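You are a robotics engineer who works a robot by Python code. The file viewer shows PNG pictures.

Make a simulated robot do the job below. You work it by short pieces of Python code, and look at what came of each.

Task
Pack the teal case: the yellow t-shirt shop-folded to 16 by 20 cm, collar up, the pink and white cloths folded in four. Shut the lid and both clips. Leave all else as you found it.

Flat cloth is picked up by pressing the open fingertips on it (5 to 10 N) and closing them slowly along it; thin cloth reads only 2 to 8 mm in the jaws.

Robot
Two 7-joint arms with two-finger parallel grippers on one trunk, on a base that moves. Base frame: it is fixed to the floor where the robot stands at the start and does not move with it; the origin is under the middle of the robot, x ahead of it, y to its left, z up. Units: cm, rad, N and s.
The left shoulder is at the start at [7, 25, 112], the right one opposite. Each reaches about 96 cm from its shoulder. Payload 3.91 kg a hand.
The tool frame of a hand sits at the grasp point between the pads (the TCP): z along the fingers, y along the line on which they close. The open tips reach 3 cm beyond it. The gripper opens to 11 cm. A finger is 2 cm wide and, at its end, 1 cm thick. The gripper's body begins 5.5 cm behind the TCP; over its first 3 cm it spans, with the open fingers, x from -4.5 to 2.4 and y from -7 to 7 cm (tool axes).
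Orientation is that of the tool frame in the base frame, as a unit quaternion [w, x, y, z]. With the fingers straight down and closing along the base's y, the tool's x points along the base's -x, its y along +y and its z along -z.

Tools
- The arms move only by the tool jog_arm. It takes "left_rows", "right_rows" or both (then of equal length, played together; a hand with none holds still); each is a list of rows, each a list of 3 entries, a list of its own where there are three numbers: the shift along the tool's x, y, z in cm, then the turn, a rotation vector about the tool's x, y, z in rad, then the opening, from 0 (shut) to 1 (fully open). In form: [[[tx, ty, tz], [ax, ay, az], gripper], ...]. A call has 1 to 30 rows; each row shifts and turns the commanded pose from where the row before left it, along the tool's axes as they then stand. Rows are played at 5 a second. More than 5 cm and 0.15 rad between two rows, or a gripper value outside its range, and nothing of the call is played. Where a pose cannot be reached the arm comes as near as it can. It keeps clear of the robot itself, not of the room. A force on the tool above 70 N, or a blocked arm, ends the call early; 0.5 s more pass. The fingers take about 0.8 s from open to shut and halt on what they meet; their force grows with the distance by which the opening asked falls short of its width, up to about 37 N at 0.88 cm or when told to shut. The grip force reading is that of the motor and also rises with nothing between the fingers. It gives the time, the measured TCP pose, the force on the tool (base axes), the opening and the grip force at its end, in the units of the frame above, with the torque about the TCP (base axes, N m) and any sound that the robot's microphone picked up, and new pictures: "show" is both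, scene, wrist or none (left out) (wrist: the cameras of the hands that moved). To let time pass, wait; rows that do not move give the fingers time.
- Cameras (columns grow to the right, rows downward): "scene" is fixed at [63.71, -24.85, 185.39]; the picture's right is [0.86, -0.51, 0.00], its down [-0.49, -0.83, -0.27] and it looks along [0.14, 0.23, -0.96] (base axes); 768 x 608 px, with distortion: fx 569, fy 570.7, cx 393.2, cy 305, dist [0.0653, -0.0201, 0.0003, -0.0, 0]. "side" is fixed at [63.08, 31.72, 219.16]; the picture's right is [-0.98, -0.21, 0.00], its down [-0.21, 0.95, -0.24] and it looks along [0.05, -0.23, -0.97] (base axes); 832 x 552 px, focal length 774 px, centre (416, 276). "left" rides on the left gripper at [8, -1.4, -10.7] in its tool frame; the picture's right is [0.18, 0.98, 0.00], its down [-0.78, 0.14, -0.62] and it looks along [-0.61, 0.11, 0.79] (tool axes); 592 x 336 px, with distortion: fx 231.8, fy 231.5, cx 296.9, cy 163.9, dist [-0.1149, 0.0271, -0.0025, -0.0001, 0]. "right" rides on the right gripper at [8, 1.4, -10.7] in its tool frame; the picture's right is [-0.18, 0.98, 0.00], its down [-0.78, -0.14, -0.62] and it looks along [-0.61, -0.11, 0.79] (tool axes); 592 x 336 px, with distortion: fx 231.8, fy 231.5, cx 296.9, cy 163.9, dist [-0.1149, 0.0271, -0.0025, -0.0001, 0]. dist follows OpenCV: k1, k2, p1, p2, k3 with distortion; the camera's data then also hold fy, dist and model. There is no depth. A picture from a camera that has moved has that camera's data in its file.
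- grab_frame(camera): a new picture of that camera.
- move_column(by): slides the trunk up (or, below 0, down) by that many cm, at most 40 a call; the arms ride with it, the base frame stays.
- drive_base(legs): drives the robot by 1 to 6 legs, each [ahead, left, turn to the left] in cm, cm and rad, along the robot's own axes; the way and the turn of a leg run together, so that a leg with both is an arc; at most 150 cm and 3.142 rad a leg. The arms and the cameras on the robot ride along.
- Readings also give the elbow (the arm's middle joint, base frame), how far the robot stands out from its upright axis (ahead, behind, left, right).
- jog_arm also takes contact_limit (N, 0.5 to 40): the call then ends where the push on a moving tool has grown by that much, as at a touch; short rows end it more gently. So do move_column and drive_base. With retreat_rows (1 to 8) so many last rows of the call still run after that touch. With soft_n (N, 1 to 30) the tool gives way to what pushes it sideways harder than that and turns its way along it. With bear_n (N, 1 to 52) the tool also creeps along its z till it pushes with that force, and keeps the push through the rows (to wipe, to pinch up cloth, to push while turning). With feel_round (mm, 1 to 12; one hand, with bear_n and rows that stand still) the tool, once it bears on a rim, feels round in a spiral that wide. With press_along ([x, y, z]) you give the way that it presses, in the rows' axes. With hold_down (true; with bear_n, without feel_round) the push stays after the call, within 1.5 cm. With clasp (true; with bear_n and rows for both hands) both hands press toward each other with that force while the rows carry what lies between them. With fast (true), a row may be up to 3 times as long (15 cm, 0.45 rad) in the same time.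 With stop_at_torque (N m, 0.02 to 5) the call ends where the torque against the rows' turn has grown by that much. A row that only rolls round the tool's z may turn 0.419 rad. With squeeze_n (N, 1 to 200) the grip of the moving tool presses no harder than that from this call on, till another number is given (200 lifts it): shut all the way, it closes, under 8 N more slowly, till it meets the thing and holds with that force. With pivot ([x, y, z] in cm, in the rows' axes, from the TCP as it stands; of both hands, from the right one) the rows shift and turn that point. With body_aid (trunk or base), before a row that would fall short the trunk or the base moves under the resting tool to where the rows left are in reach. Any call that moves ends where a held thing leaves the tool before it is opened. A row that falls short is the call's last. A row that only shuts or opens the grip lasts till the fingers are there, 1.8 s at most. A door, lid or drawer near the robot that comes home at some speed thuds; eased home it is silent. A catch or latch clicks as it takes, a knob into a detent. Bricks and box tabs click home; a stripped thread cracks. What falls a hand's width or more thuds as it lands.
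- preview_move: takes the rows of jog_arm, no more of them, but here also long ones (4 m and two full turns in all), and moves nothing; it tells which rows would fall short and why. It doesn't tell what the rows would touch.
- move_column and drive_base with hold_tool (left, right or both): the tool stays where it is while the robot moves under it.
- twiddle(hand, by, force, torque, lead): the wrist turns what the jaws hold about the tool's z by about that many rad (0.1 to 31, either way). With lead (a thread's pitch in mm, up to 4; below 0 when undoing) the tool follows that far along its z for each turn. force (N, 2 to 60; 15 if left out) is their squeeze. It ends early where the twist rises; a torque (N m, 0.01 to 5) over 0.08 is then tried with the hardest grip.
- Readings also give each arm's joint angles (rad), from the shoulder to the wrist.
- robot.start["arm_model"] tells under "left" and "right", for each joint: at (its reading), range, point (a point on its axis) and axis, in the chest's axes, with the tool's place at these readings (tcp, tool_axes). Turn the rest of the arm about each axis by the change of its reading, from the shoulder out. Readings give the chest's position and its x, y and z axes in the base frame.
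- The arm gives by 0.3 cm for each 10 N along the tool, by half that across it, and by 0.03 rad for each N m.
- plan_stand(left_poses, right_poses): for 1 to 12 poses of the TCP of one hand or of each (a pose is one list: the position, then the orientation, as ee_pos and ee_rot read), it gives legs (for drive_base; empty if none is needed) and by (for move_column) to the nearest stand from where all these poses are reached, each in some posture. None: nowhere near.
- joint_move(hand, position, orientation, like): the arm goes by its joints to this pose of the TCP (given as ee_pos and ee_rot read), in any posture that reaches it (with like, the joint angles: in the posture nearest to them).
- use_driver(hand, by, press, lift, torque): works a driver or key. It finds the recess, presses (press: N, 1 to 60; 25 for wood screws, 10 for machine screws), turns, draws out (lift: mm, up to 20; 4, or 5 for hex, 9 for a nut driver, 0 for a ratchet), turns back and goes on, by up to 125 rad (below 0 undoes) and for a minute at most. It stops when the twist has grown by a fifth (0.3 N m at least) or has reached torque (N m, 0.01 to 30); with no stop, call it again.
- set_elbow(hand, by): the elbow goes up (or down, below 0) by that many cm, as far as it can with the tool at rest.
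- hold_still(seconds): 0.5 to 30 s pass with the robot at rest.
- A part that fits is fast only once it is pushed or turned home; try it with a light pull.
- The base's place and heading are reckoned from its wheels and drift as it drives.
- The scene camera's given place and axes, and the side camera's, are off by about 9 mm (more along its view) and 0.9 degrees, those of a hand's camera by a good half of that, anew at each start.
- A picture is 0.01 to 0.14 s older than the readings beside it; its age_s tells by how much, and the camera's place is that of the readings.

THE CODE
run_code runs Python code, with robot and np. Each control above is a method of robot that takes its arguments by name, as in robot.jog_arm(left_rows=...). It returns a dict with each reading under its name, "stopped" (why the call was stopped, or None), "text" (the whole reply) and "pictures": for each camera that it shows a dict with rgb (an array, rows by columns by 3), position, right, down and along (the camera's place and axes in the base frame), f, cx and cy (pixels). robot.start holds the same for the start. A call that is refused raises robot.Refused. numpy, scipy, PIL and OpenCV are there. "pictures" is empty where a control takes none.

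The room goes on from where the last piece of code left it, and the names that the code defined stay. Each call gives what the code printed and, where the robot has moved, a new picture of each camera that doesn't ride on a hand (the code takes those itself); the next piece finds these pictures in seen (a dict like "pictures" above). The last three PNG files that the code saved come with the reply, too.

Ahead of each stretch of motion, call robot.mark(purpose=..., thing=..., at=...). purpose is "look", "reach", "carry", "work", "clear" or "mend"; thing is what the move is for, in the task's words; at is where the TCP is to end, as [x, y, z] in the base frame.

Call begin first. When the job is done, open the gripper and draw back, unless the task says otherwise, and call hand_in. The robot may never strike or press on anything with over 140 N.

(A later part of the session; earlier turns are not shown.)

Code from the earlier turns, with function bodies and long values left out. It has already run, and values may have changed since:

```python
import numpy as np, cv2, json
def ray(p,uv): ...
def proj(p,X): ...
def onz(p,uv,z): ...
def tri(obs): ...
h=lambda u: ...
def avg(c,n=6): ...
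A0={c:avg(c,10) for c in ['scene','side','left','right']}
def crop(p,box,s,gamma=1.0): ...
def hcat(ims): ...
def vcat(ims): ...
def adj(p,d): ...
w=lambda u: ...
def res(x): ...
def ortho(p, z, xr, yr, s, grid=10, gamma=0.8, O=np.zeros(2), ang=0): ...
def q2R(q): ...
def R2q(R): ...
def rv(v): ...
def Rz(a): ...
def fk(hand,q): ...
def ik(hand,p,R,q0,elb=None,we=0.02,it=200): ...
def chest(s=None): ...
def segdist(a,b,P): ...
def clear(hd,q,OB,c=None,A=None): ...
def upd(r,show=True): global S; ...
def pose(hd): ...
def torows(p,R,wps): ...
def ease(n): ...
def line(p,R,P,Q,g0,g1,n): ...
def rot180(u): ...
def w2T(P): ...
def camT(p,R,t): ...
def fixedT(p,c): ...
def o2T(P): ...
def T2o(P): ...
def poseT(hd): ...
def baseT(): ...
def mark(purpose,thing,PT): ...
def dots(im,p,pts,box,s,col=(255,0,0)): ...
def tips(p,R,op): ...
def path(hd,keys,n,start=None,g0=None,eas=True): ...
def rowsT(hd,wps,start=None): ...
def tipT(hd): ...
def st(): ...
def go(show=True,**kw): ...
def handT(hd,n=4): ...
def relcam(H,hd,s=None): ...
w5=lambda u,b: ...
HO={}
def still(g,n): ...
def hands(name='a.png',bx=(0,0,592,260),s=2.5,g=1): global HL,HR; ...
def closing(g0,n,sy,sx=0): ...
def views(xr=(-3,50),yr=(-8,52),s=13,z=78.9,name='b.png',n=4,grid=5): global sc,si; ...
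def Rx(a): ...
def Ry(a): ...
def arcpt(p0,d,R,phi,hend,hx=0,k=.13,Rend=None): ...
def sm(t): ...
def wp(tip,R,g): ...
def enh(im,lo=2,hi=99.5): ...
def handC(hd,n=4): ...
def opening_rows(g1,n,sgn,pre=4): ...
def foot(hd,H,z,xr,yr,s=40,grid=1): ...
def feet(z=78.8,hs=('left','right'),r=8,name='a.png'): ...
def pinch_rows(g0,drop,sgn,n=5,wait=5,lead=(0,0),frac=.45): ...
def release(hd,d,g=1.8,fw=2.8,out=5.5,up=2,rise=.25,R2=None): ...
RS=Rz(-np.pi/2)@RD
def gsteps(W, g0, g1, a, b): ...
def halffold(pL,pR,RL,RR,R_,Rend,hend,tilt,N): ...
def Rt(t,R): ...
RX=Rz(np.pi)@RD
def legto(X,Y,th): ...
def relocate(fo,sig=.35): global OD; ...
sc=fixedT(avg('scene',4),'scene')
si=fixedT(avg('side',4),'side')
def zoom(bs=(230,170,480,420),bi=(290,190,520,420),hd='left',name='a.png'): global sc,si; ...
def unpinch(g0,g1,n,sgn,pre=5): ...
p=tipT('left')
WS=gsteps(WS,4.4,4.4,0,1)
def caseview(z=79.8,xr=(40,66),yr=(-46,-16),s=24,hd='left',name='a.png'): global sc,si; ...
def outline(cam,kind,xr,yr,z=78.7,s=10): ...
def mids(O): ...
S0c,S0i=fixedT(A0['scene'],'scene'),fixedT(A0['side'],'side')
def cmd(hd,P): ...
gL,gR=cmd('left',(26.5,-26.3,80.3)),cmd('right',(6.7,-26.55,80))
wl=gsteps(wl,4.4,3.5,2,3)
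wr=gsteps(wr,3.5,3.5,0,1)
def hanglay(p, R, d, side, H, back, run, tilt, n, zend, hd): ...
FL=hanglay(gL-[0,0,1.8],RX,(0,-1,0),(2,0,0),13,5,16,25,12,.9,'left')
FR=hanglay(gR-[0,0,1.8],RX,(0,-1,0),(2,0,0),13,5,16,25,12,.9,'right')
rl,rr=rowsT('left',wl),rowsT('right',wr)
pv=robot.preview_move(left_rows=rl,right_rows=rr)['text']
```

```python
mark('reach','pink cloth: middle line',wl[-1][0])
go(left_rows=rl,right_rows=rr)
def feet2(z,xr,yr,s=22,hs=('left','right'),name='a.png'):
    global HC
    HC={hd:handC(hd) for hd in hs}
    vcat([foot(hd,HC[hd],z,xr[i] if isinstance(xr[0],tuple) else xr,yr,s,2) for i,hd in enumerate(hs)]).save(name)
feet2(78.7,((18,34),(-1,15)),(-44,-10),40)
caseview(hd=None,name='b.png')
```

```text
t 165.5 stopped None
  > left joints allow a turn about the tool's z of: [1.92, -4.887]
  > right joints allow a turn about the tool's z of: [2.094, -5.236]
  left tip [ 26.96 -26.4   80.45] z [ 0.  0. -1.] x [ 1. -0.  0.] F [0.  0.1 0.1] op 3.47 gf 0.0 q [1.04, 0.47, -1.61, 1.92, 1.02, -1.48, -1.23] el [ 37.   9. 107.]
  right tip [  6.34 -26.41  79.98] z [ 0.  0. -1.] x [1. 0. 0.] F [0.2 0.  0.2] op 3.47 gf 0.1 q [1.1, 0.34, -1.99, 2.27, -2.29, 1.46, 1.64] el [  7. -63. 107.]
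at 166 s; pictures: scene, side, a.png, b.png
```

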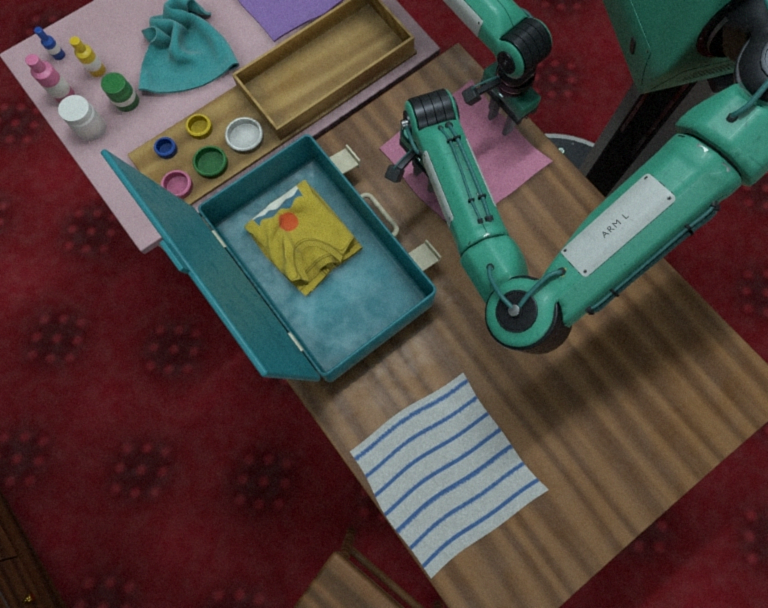

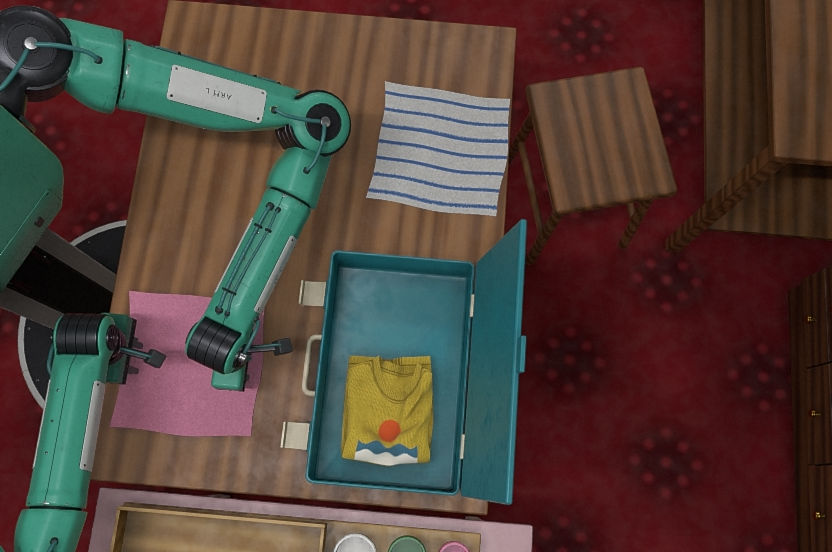

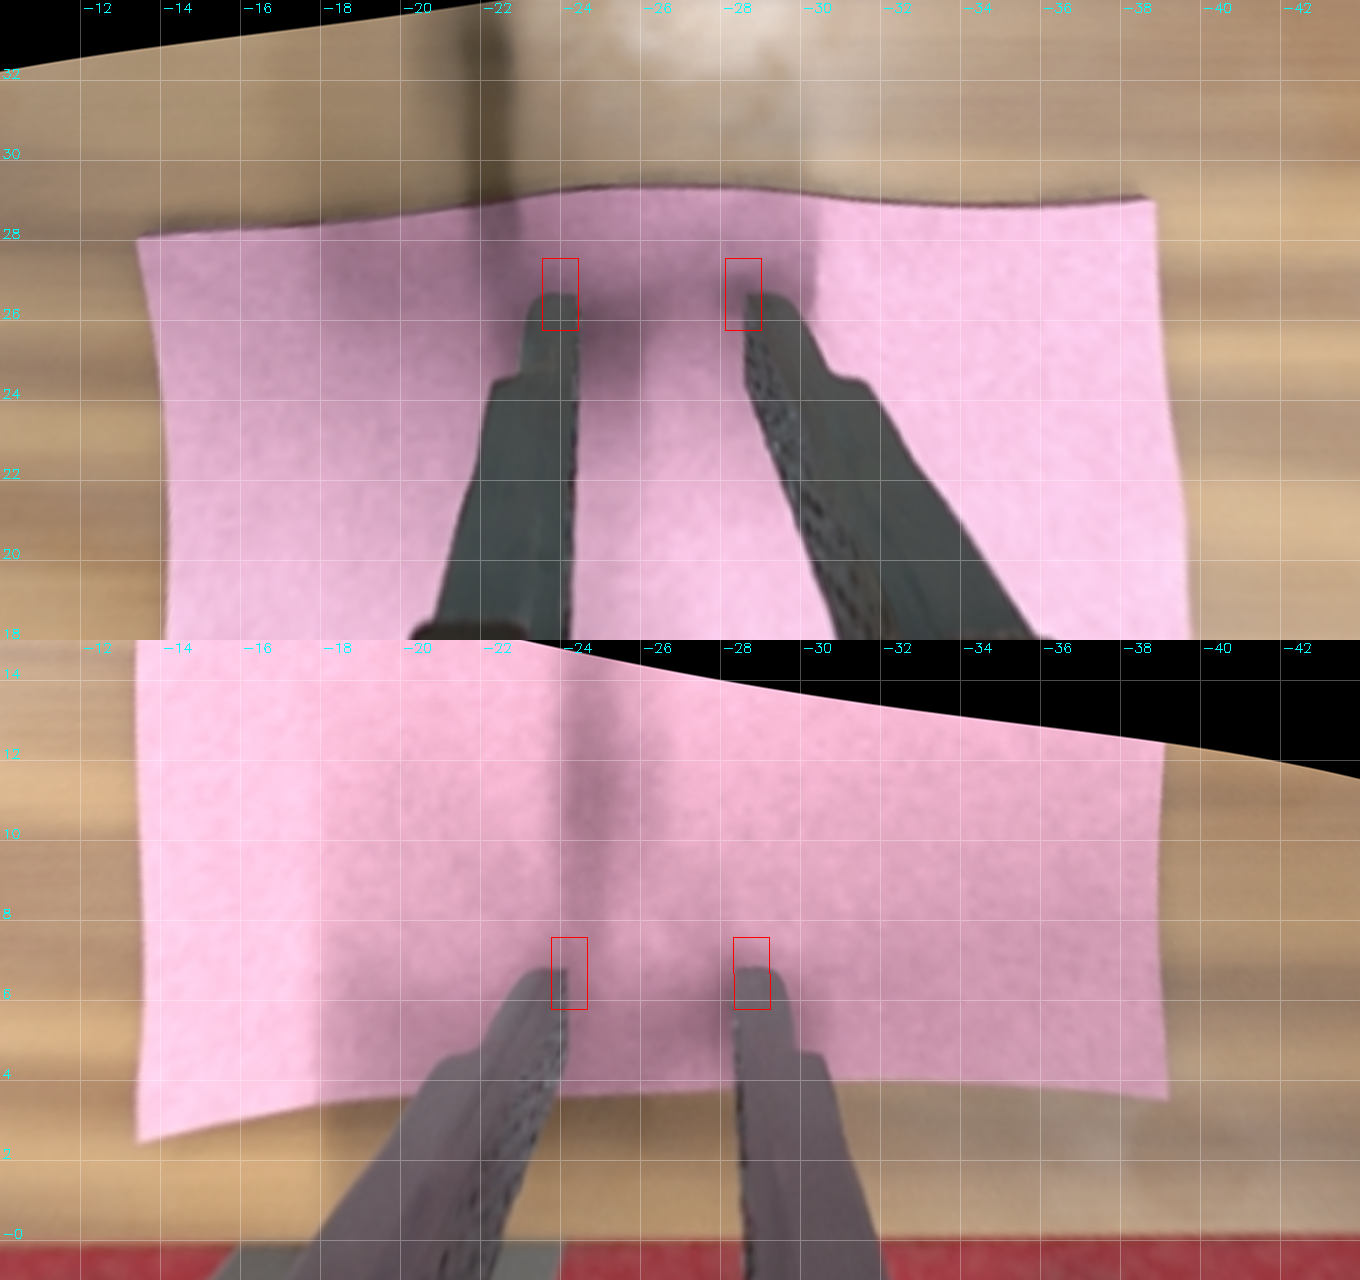

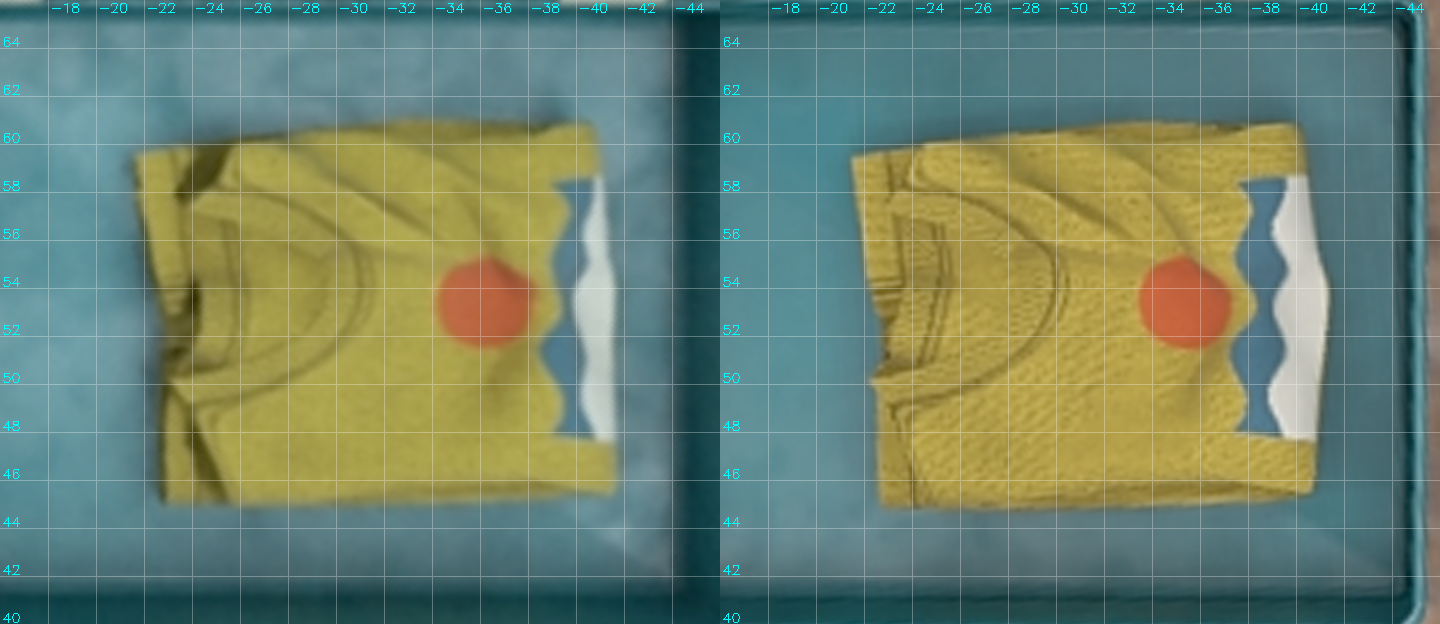

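```python
mark('work','pink cloth: pinch the middle line',(26.9,-26.5,81.6))
go(left_rows=[[[-.1,.1,.6],[0,0,0],3.5/11],[[0,.05,.4],[0,0,0],3.5/11]]+still(3.5,6)+closing(3.5,7,0),
   right_rows=[[[0,-.15,.55],[0,0,0],3.5/11],[[0,-.05,.35],[0,0,0],3.5/11]]+still(3.5,6)+closing(3.5,7,0),bear_n=7)
feet2(78.7,((18,34),(-1,15)),(-44,-10),40)
```

```text
t 170.5 stopped None
  > left joints allow a turn about the tool's z of: [1.92, -5.236]
  > right joints allow a turn about the tool's z of: [2.094, -5.236]
  left tip [ 26.79 -26.58  78.55] z [ 0.01 -0.   -1.  ] x [ 1.   -0.    0.01] F [-0.2  0.6  7. ] op 0.42 gf 31.9 q [1.02, 0.46, -1.63, 1.88, 0.99, -1.45, -1.24] el [ 37.   9. 106.]
  right tip [  6.36 -26.17  78.36] z [ 0.    0.01 -1.  ] x [1. 0. 0.] F [1.1 0.4 7.1] op 0.42 gf 31.9 q [1.07, 0.34, -2.01, 2.23, -2.32, 1.44, 1.63] el [  7. -63. 107.]
at 171 s; pictures: scene, side, a.png
```

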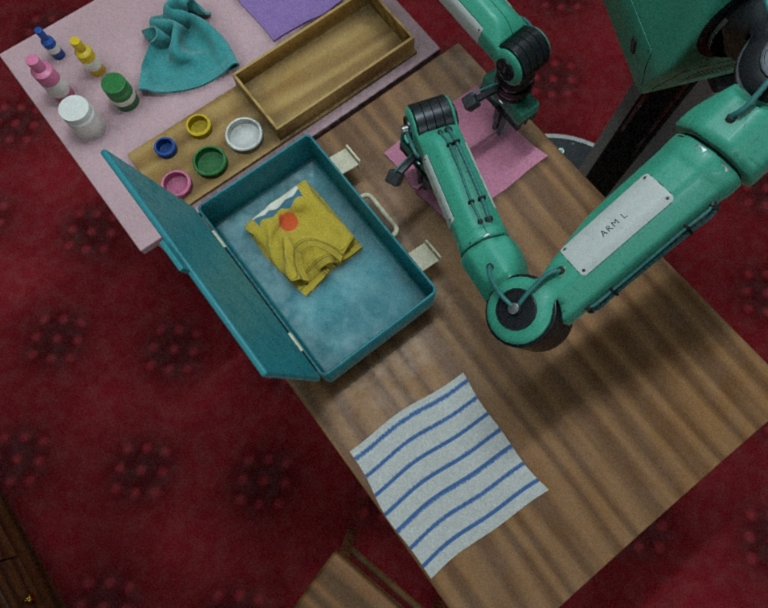

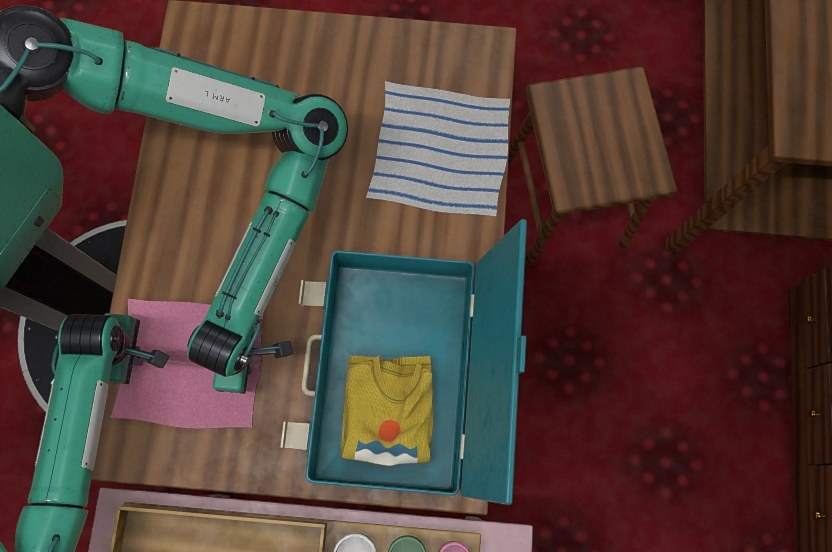

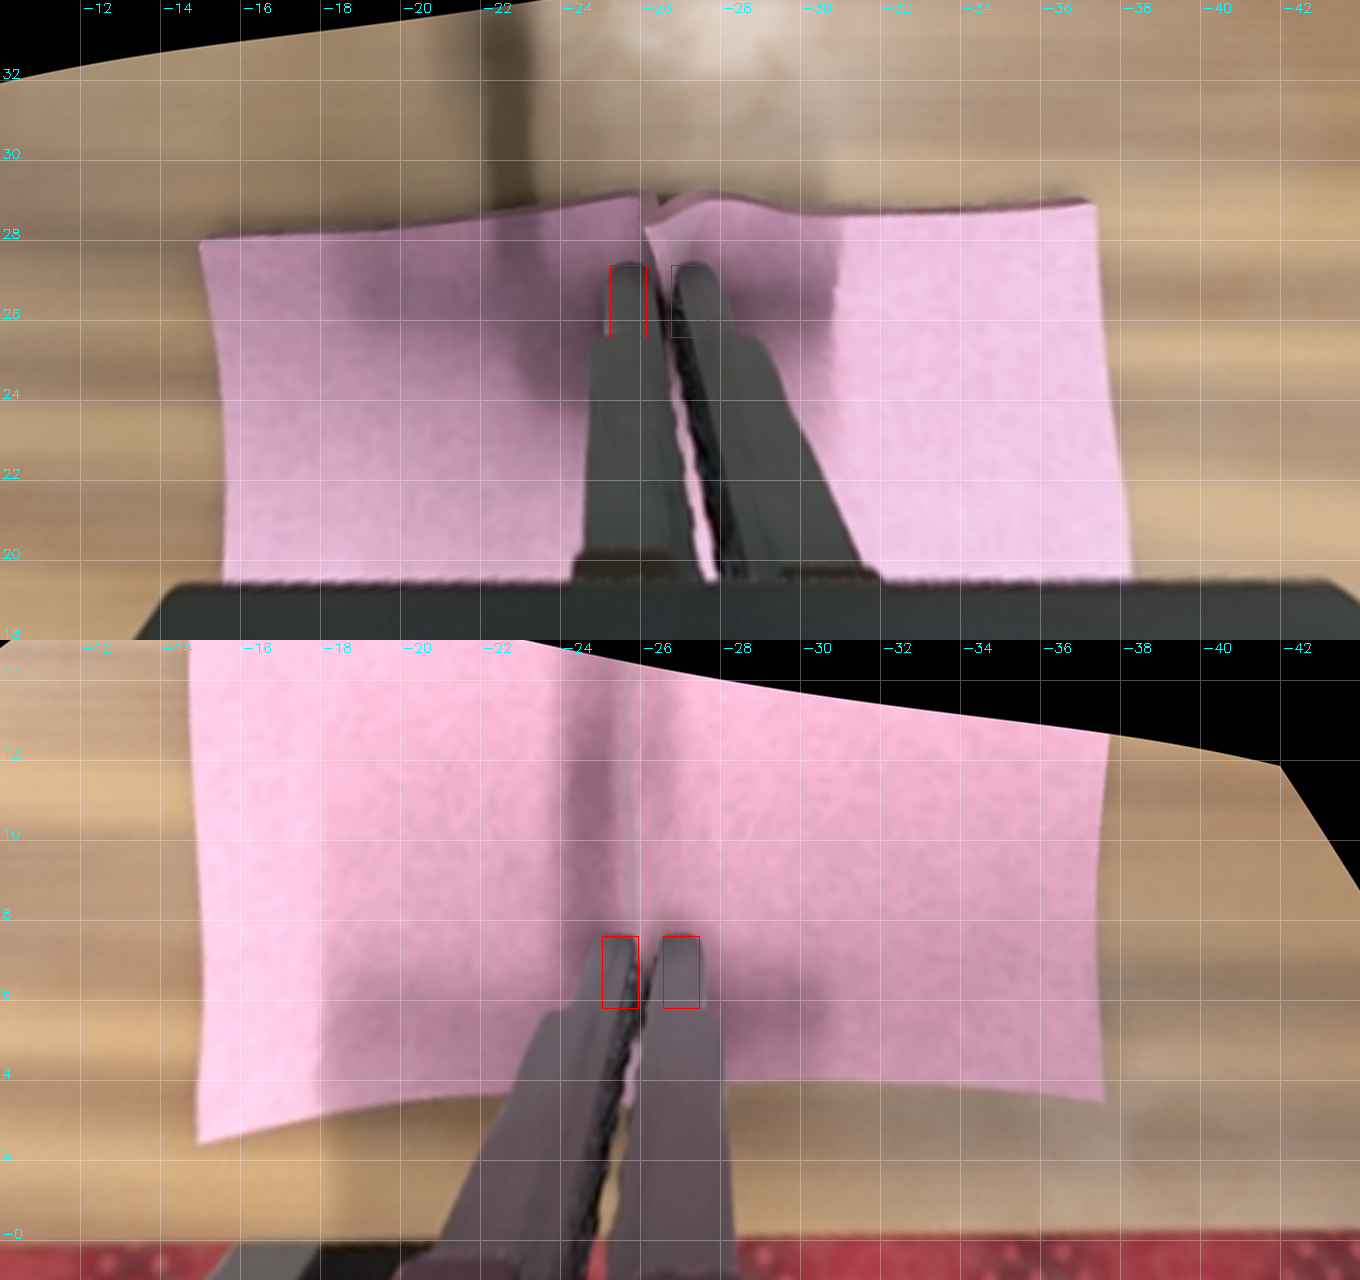

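```python
pL0,pR0=tipT('left'),tipT('right')
def liftp(hd,p,R,off,n): 
    off=np.array(off,float)
    return gsteps(path(hd,[(.5,p+off*[.3,.3,.55],R,0),(1,p+off,R,0)],n),0,0,0,1)
wl=liftp('left',pL0,RX,(2,5.5,14),12);wr=liftp('right',pR0,RX,(2,5.5,14),12)
rl,rr=rowsT('left',wl),rowsT('right',wr)
pv=robot.preview_move(left_rows=rl,right_rows=rr)['text'];print(pv)
if pv.startswith('every row'):
    mark('work','pink cloth: fold in half',wl[-1][0])
    go(left_rows=rl,right_rows=rr)
    hands()
```

```text
every row is in reach
t 174.1 stopped None
  > left joints allow a turn about the tool's z of: [1.745, -4.363]
  > right joints allow a turn about the tool's z of: [1.396, -2.269]
  left tip [ 28.85 -21.02  92.2 ] z [-0.01  0.   -1.  ] x [ 1.    0.   -0.01] F [-0.9 -0.1 -0.2] op 0.42 gf 31.6 q [1.18, 0.64, -1.48, 2.14, 1.23, -1.62, -1.23] el [ 39.  14. 113.]
  right tip [  8.36 -20.67  92.05] z [-0.01 -0.01 -1.  ] x [ 1.    0.   -0.01] F [ 1.5 -0.1 -0.1] op 0.42 gf 31.3 q [1.21, 0.14, -1.73, 2.32, -1.97, 1.67, 1.77] el [ 14. -57. 112.]
at 175 s; pictures: scene, side, a.png
```

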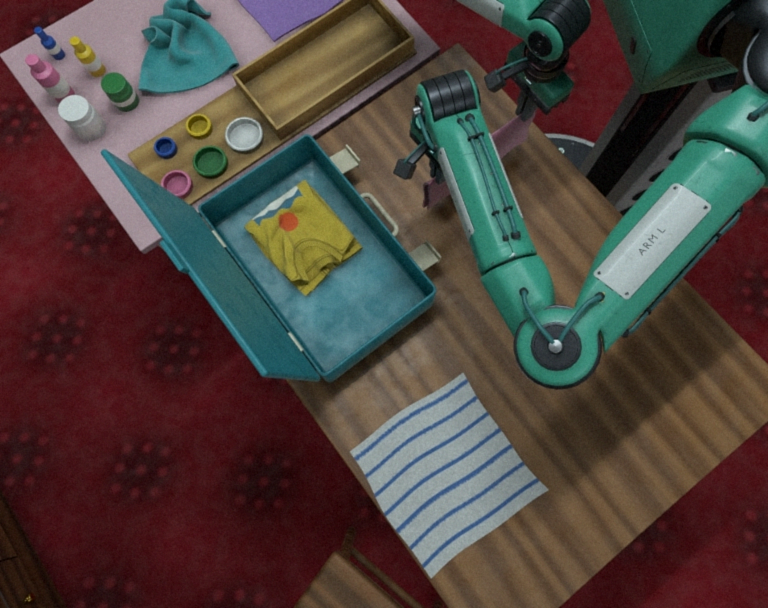

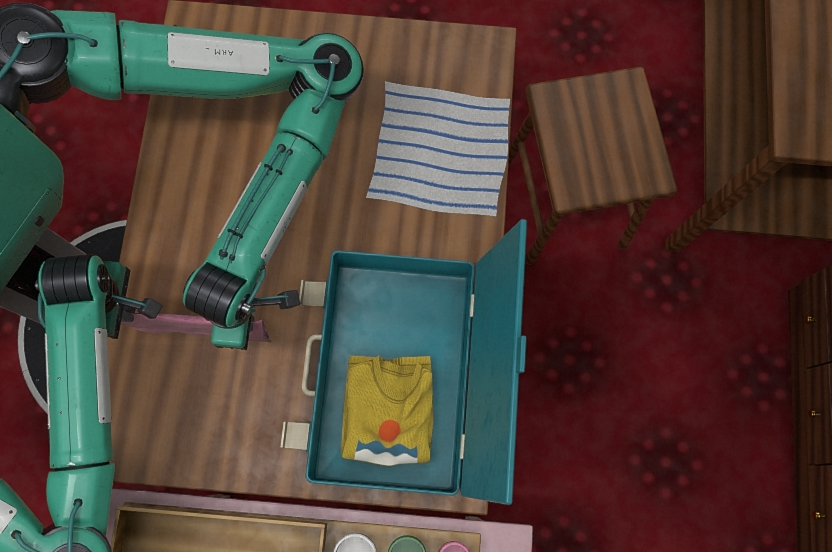

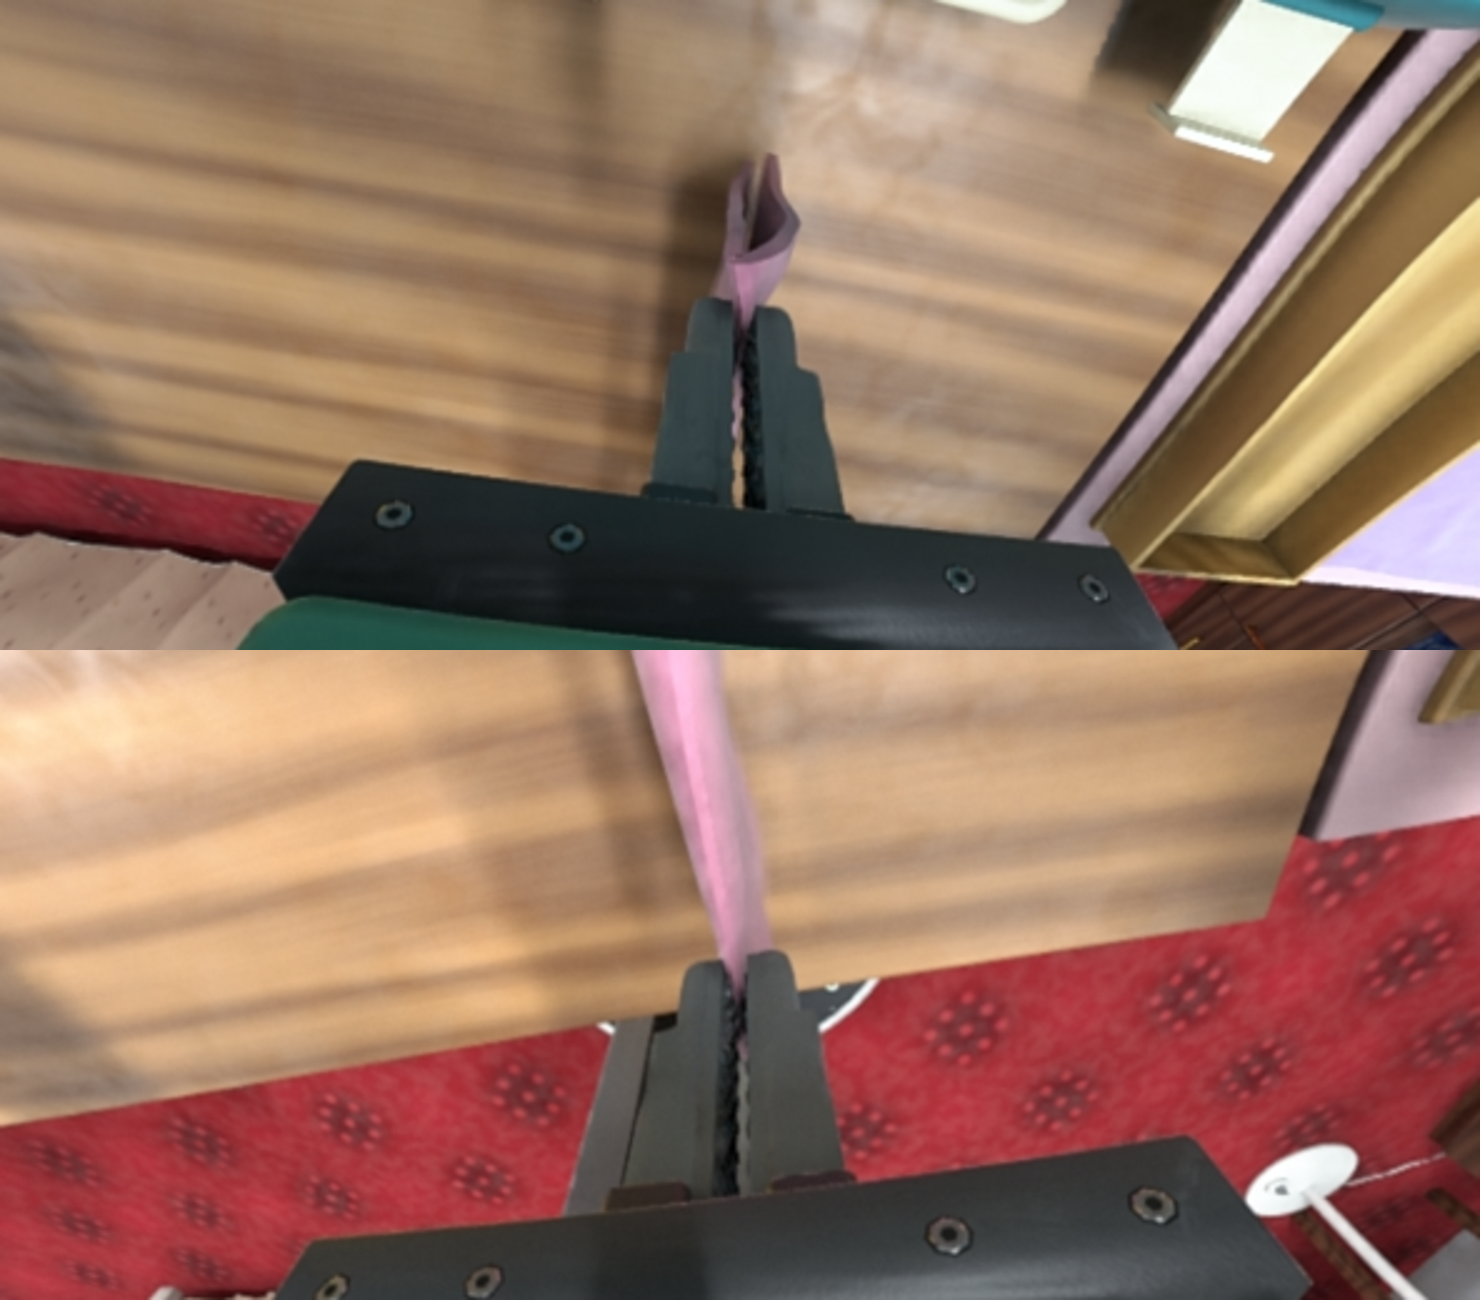

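```python
def lay(hd,R,d,run,zend,tilt,n,zc):
    p=tipT(hd);d=np.array(d,float);z=np.array([0,0,1.]);ax=np.cross(z,d);T=lambda t:rv(ax*np.radians(t))@R
    b=np.array([p[0],p[1],zc]);H=p[2]-zc
    keys=[(.27,b+d*run*.24+z*(H-2.3),T(tilt*.15),0),(.58,b+d*run*.56+z*(H*.5+.3),T(tilt*.5),0),(.86,b+d*run*.9+z*(zend+1.4),T(tilt*.92),0),(1,b+d*run+z*zend,T(tilt),0)]
    return gsteps(path(hd,keys,n),0,0,0,1)
wl=lay('left',RX,(0,-1,0),16.5,1.0,25,15,78.55);wr=lay('right',RX,(0,-1,0),16.5,1.0,25,15,78.36)
wr=[(p+np.array([.08,0,0]),R,g) for p,R,g in wr]
rl,rr=rowsT('left',wl),rowsT('right',wr)
pv=robot.preview_move(left_rows=rl,right_rows=rr)['text'];print(pv)
if pv.startswith('every row'):
    go(left_rows=rl,right_rows=rr)
    hands();views(xr=(0,36),yr=(-46,-16),s=22)
```

```text
every row is in reach
t 180.0 stopped None
  > left joints allow a turn about the tool's z of: [1.571, -4.538]
  > right joints allow a turn about the tool's z of: [2.269, -4.363]
  left tip [ 28.8  -37.59  79.63] z [ 0.    0.42 -0.91] x [ 1.   -0.01  0.  ] F [-0.5 -0.1  0.9] op 0.39 gf 31.5 q [1.13, -0.03, -1.67, 1.23, 1.24, -1.78, -1.4] el [ 33. -11. 109.]
  right tip [  8.45 -37.16  79.44] z [ 0.    0.42 -0.91] x [ 1. -0.  0.] F [0.7 0.1 0.1] op 0.39 gf 30.5 q [1.07, 0.9, -1.87, 2.21, -2.0, 0.88, 0.92] el [-11. -75. 113.]
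at 180 s; pictures: scene, side, a.png, b.png
```

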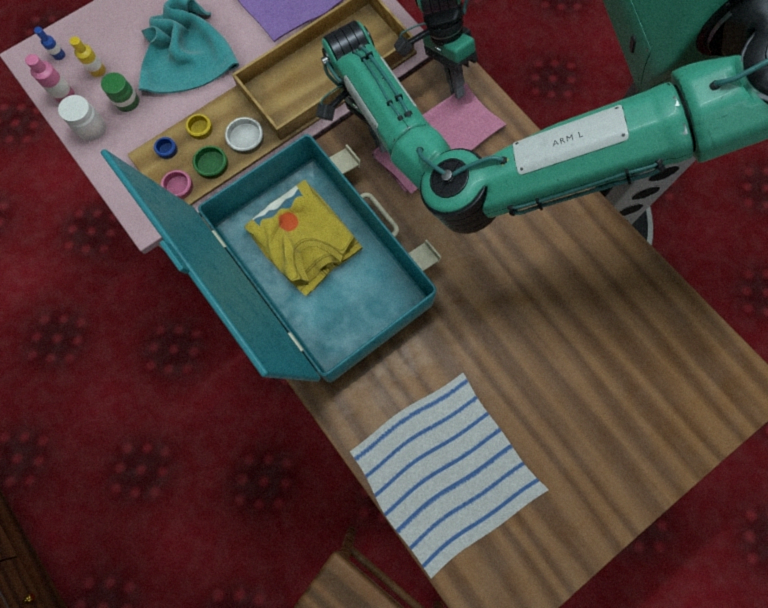

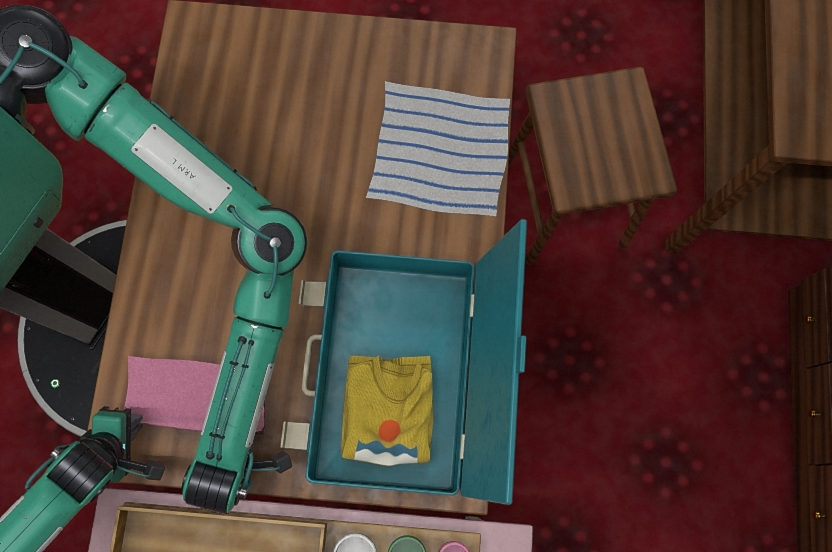

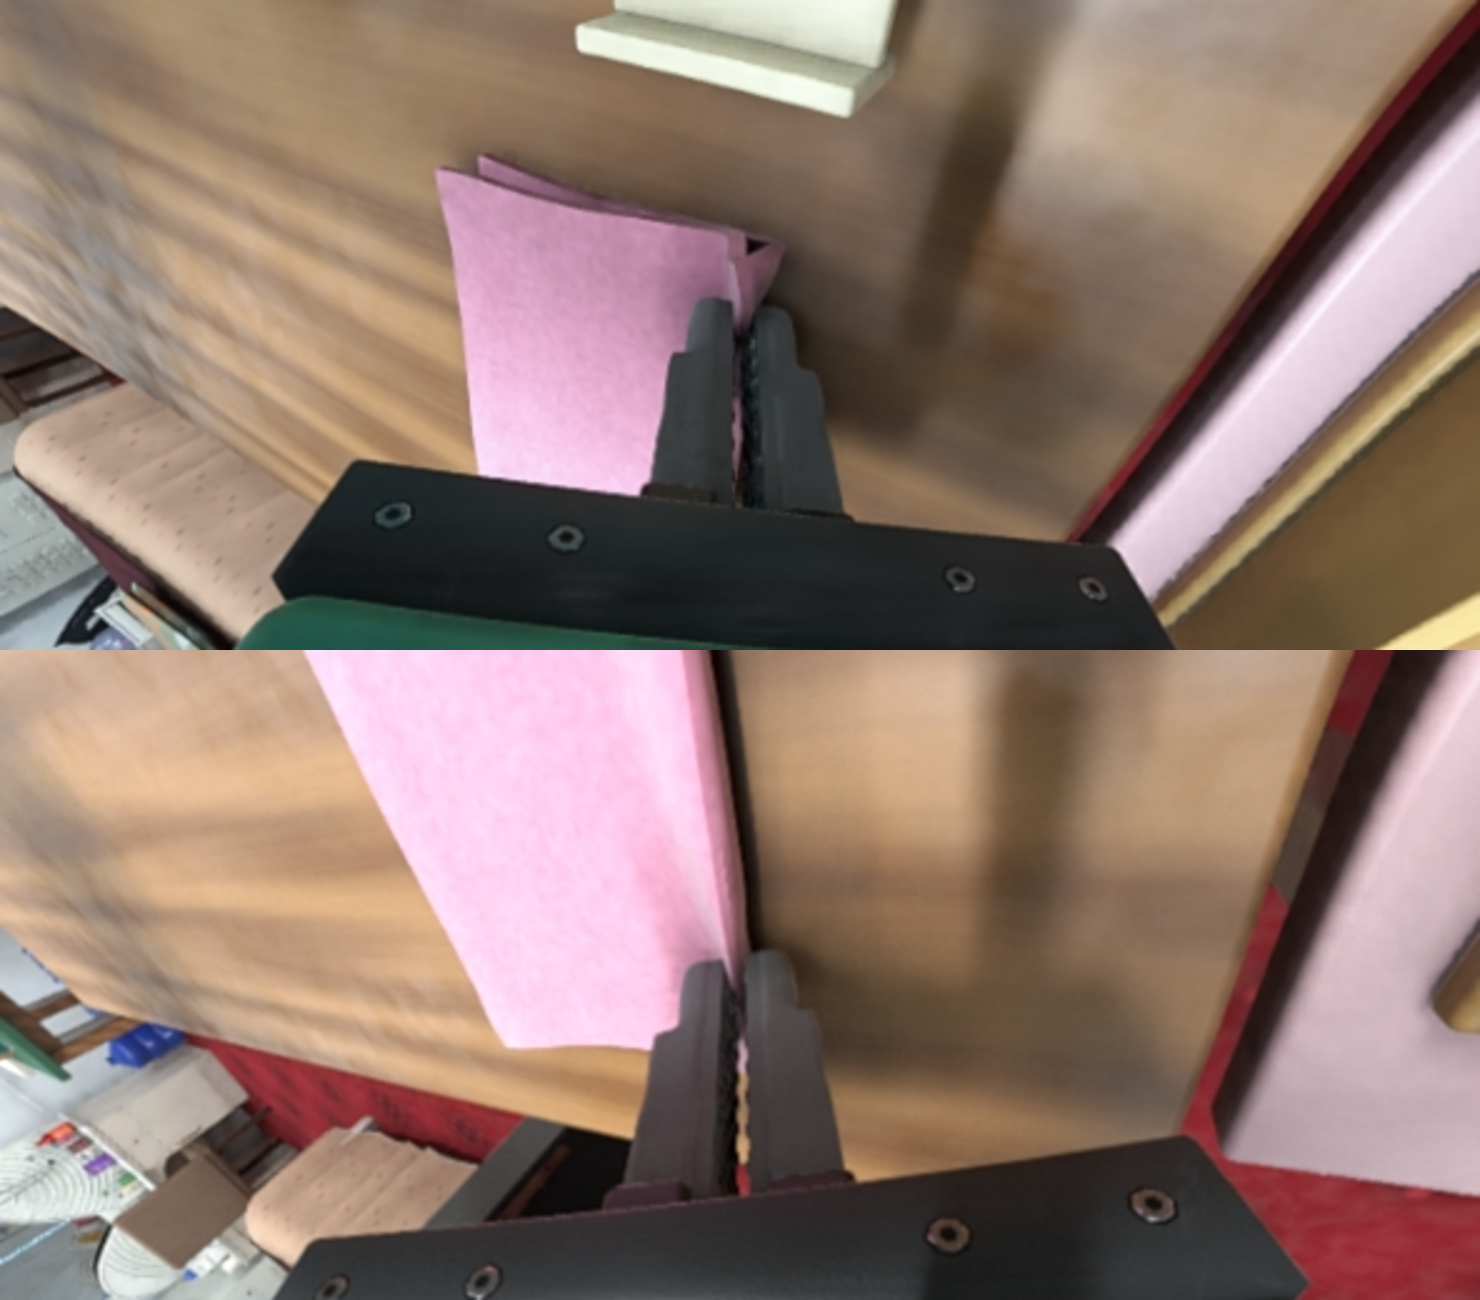

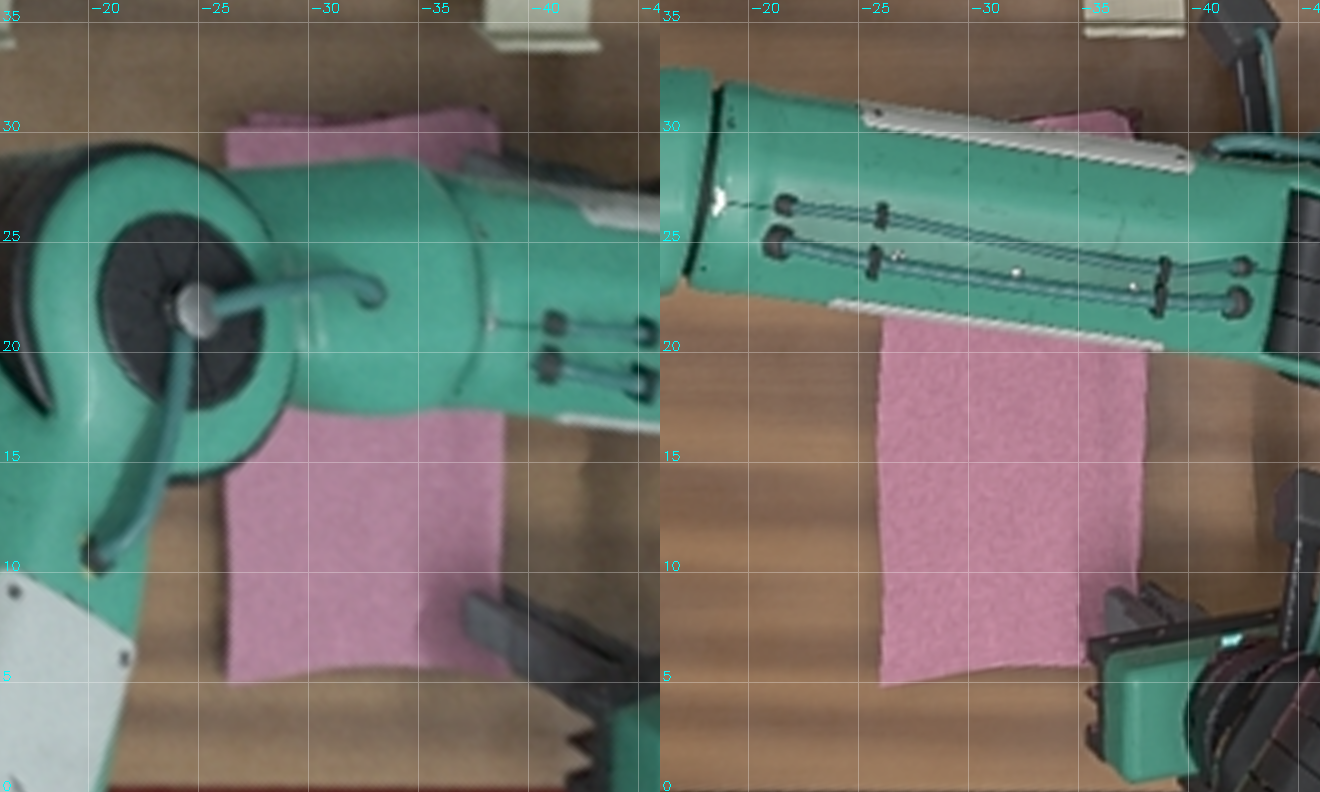

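```python
pL,pR=tipT('left'),tipT('right');RL,RR=poseT('left')[1],poseT('right')[1]
gL=cmd('left',(18.3,-32.4,80.8))
wl=path('left',[(.1,pL+[0,-.3,.2],RL,2),(.25,pL+[0,-2.3,.7],RL,2),(.42,pL+[-1.5,-2.5,4.5],Rz(.25)@Rx(.3)@RX,3),(.78,(20.5,-34.5,85),Rz(1.2)@Rx(.05)@RX,4.2),(1,gL,RS,4.2)],22,eas=False)
wr=path('right',[(.1,pR+[0,-.3,.2],RR,2),(.25,pR+[0,-2.3,.7],RR,2),(.5,pR+[-1.5,-6,7],Rx(.25)@RX,3),(1,(4,-50,95),Rz(.5)@RX,3.5)],22,eas=False)
wl=gsteps(wl,.4,2.2,0,1)[:8]+gsteps(wl,2.2,4.2,9,12)[8:];wr=gsteps(wr,.4,2.2,0,1)[:8]+gsteps(wr,2.2,3.5,9,11)[8:]
rl,rr=rowsT('left',wl),rowsT('right',wr)
pv=robot.preview_move(left_rows=rl,right_rows=rr)['text'];print(pv)
```

```text
right hand would fall short: row 21, 22 (row 21: joint 4 at its end (1 is at the shoulder); short by 0.5 cm and 0.035 rad; the last pose is in reach with the trunk moved by 5.0 cm; with body_aid the robot looks for a place from which the rows are in reach)
at 180 s; pictures: scene, side
```

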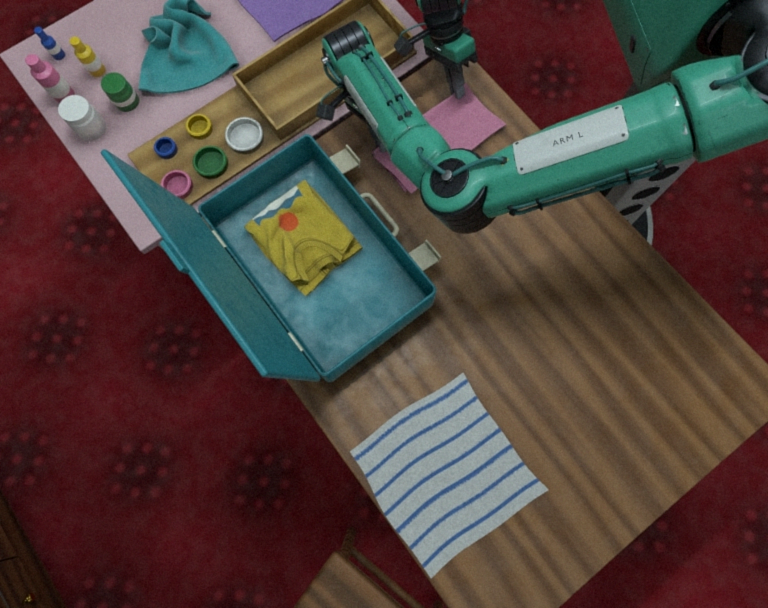

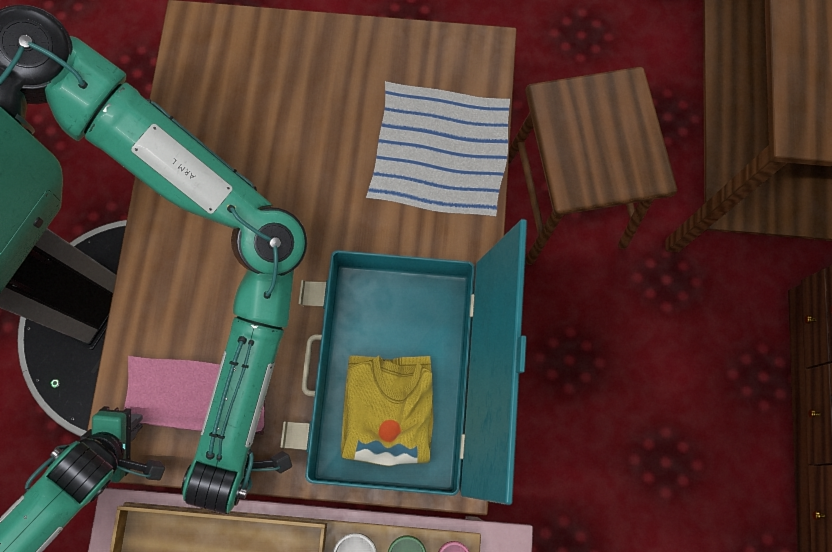

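```python
wr=path('right',[(.1,pR+[0,-.3,.2],RR,2),(.25,pR+[0,-2.3,.7],RR,2),(.5,pR+[-1,-6,8],Rz(.2)@Rx(.3)@RX,3),(1,(7,-54,94),Rz(1.0)@RX,3.5)],22,eas=False)
wr=gsteps(wr,.4,2.2,0,1)[:8]+gsteps(wr,2.2,3.5,9,11)[8:]
rl,rr=rowsT('left',wl),rowsT('right',wr)
pv=robot.preview_move(left_rows=rl,right_rows=rr)['text'];print(pv)
if pv.startswith('every row'):
    mark('reach','pink cloth: middle of the strip',wl[-1][0])
    go(left_rows=rl,right_rows=rr)
    feet2(78.9,(2,35),(-44,-20),34,hs=('left',));hands('c.png');views(xr=(0,36),yr=(-46,-16),s=22)
```

```text
every row is in reach
t 185.0 stopped None
  > left joints allow a turn about the tool's z of: [3.665, -2.967]
  > right joints allow a turn about the tool's z of: [3.142, -2.793]
  left tip [ 18.57 -32.49  80.74] z [-0.  0. -1.] x [-0.  1.  0.] F [0.1 0.2 0.3] op 4.26 gf 0.0 q [0.85, 0.25, -1.48, 1.89, 0.88, -1.68, 0.42] el [ 32.   2. 100.]
  right tip [  7.07 -54.07  93.95] z [ 0.  0. -1.] x [0.54 0.84 0.  ] F [ 0.1  0.2 -0.2] op 3.56 gf 0.0 q [1.52, 1.21, -1.86, 2.41, -1.84, 1.36, -0.2] el [-20. -78. 124.]
at 185 s; pictures: scene, side, a.png, c.png, b.png
```

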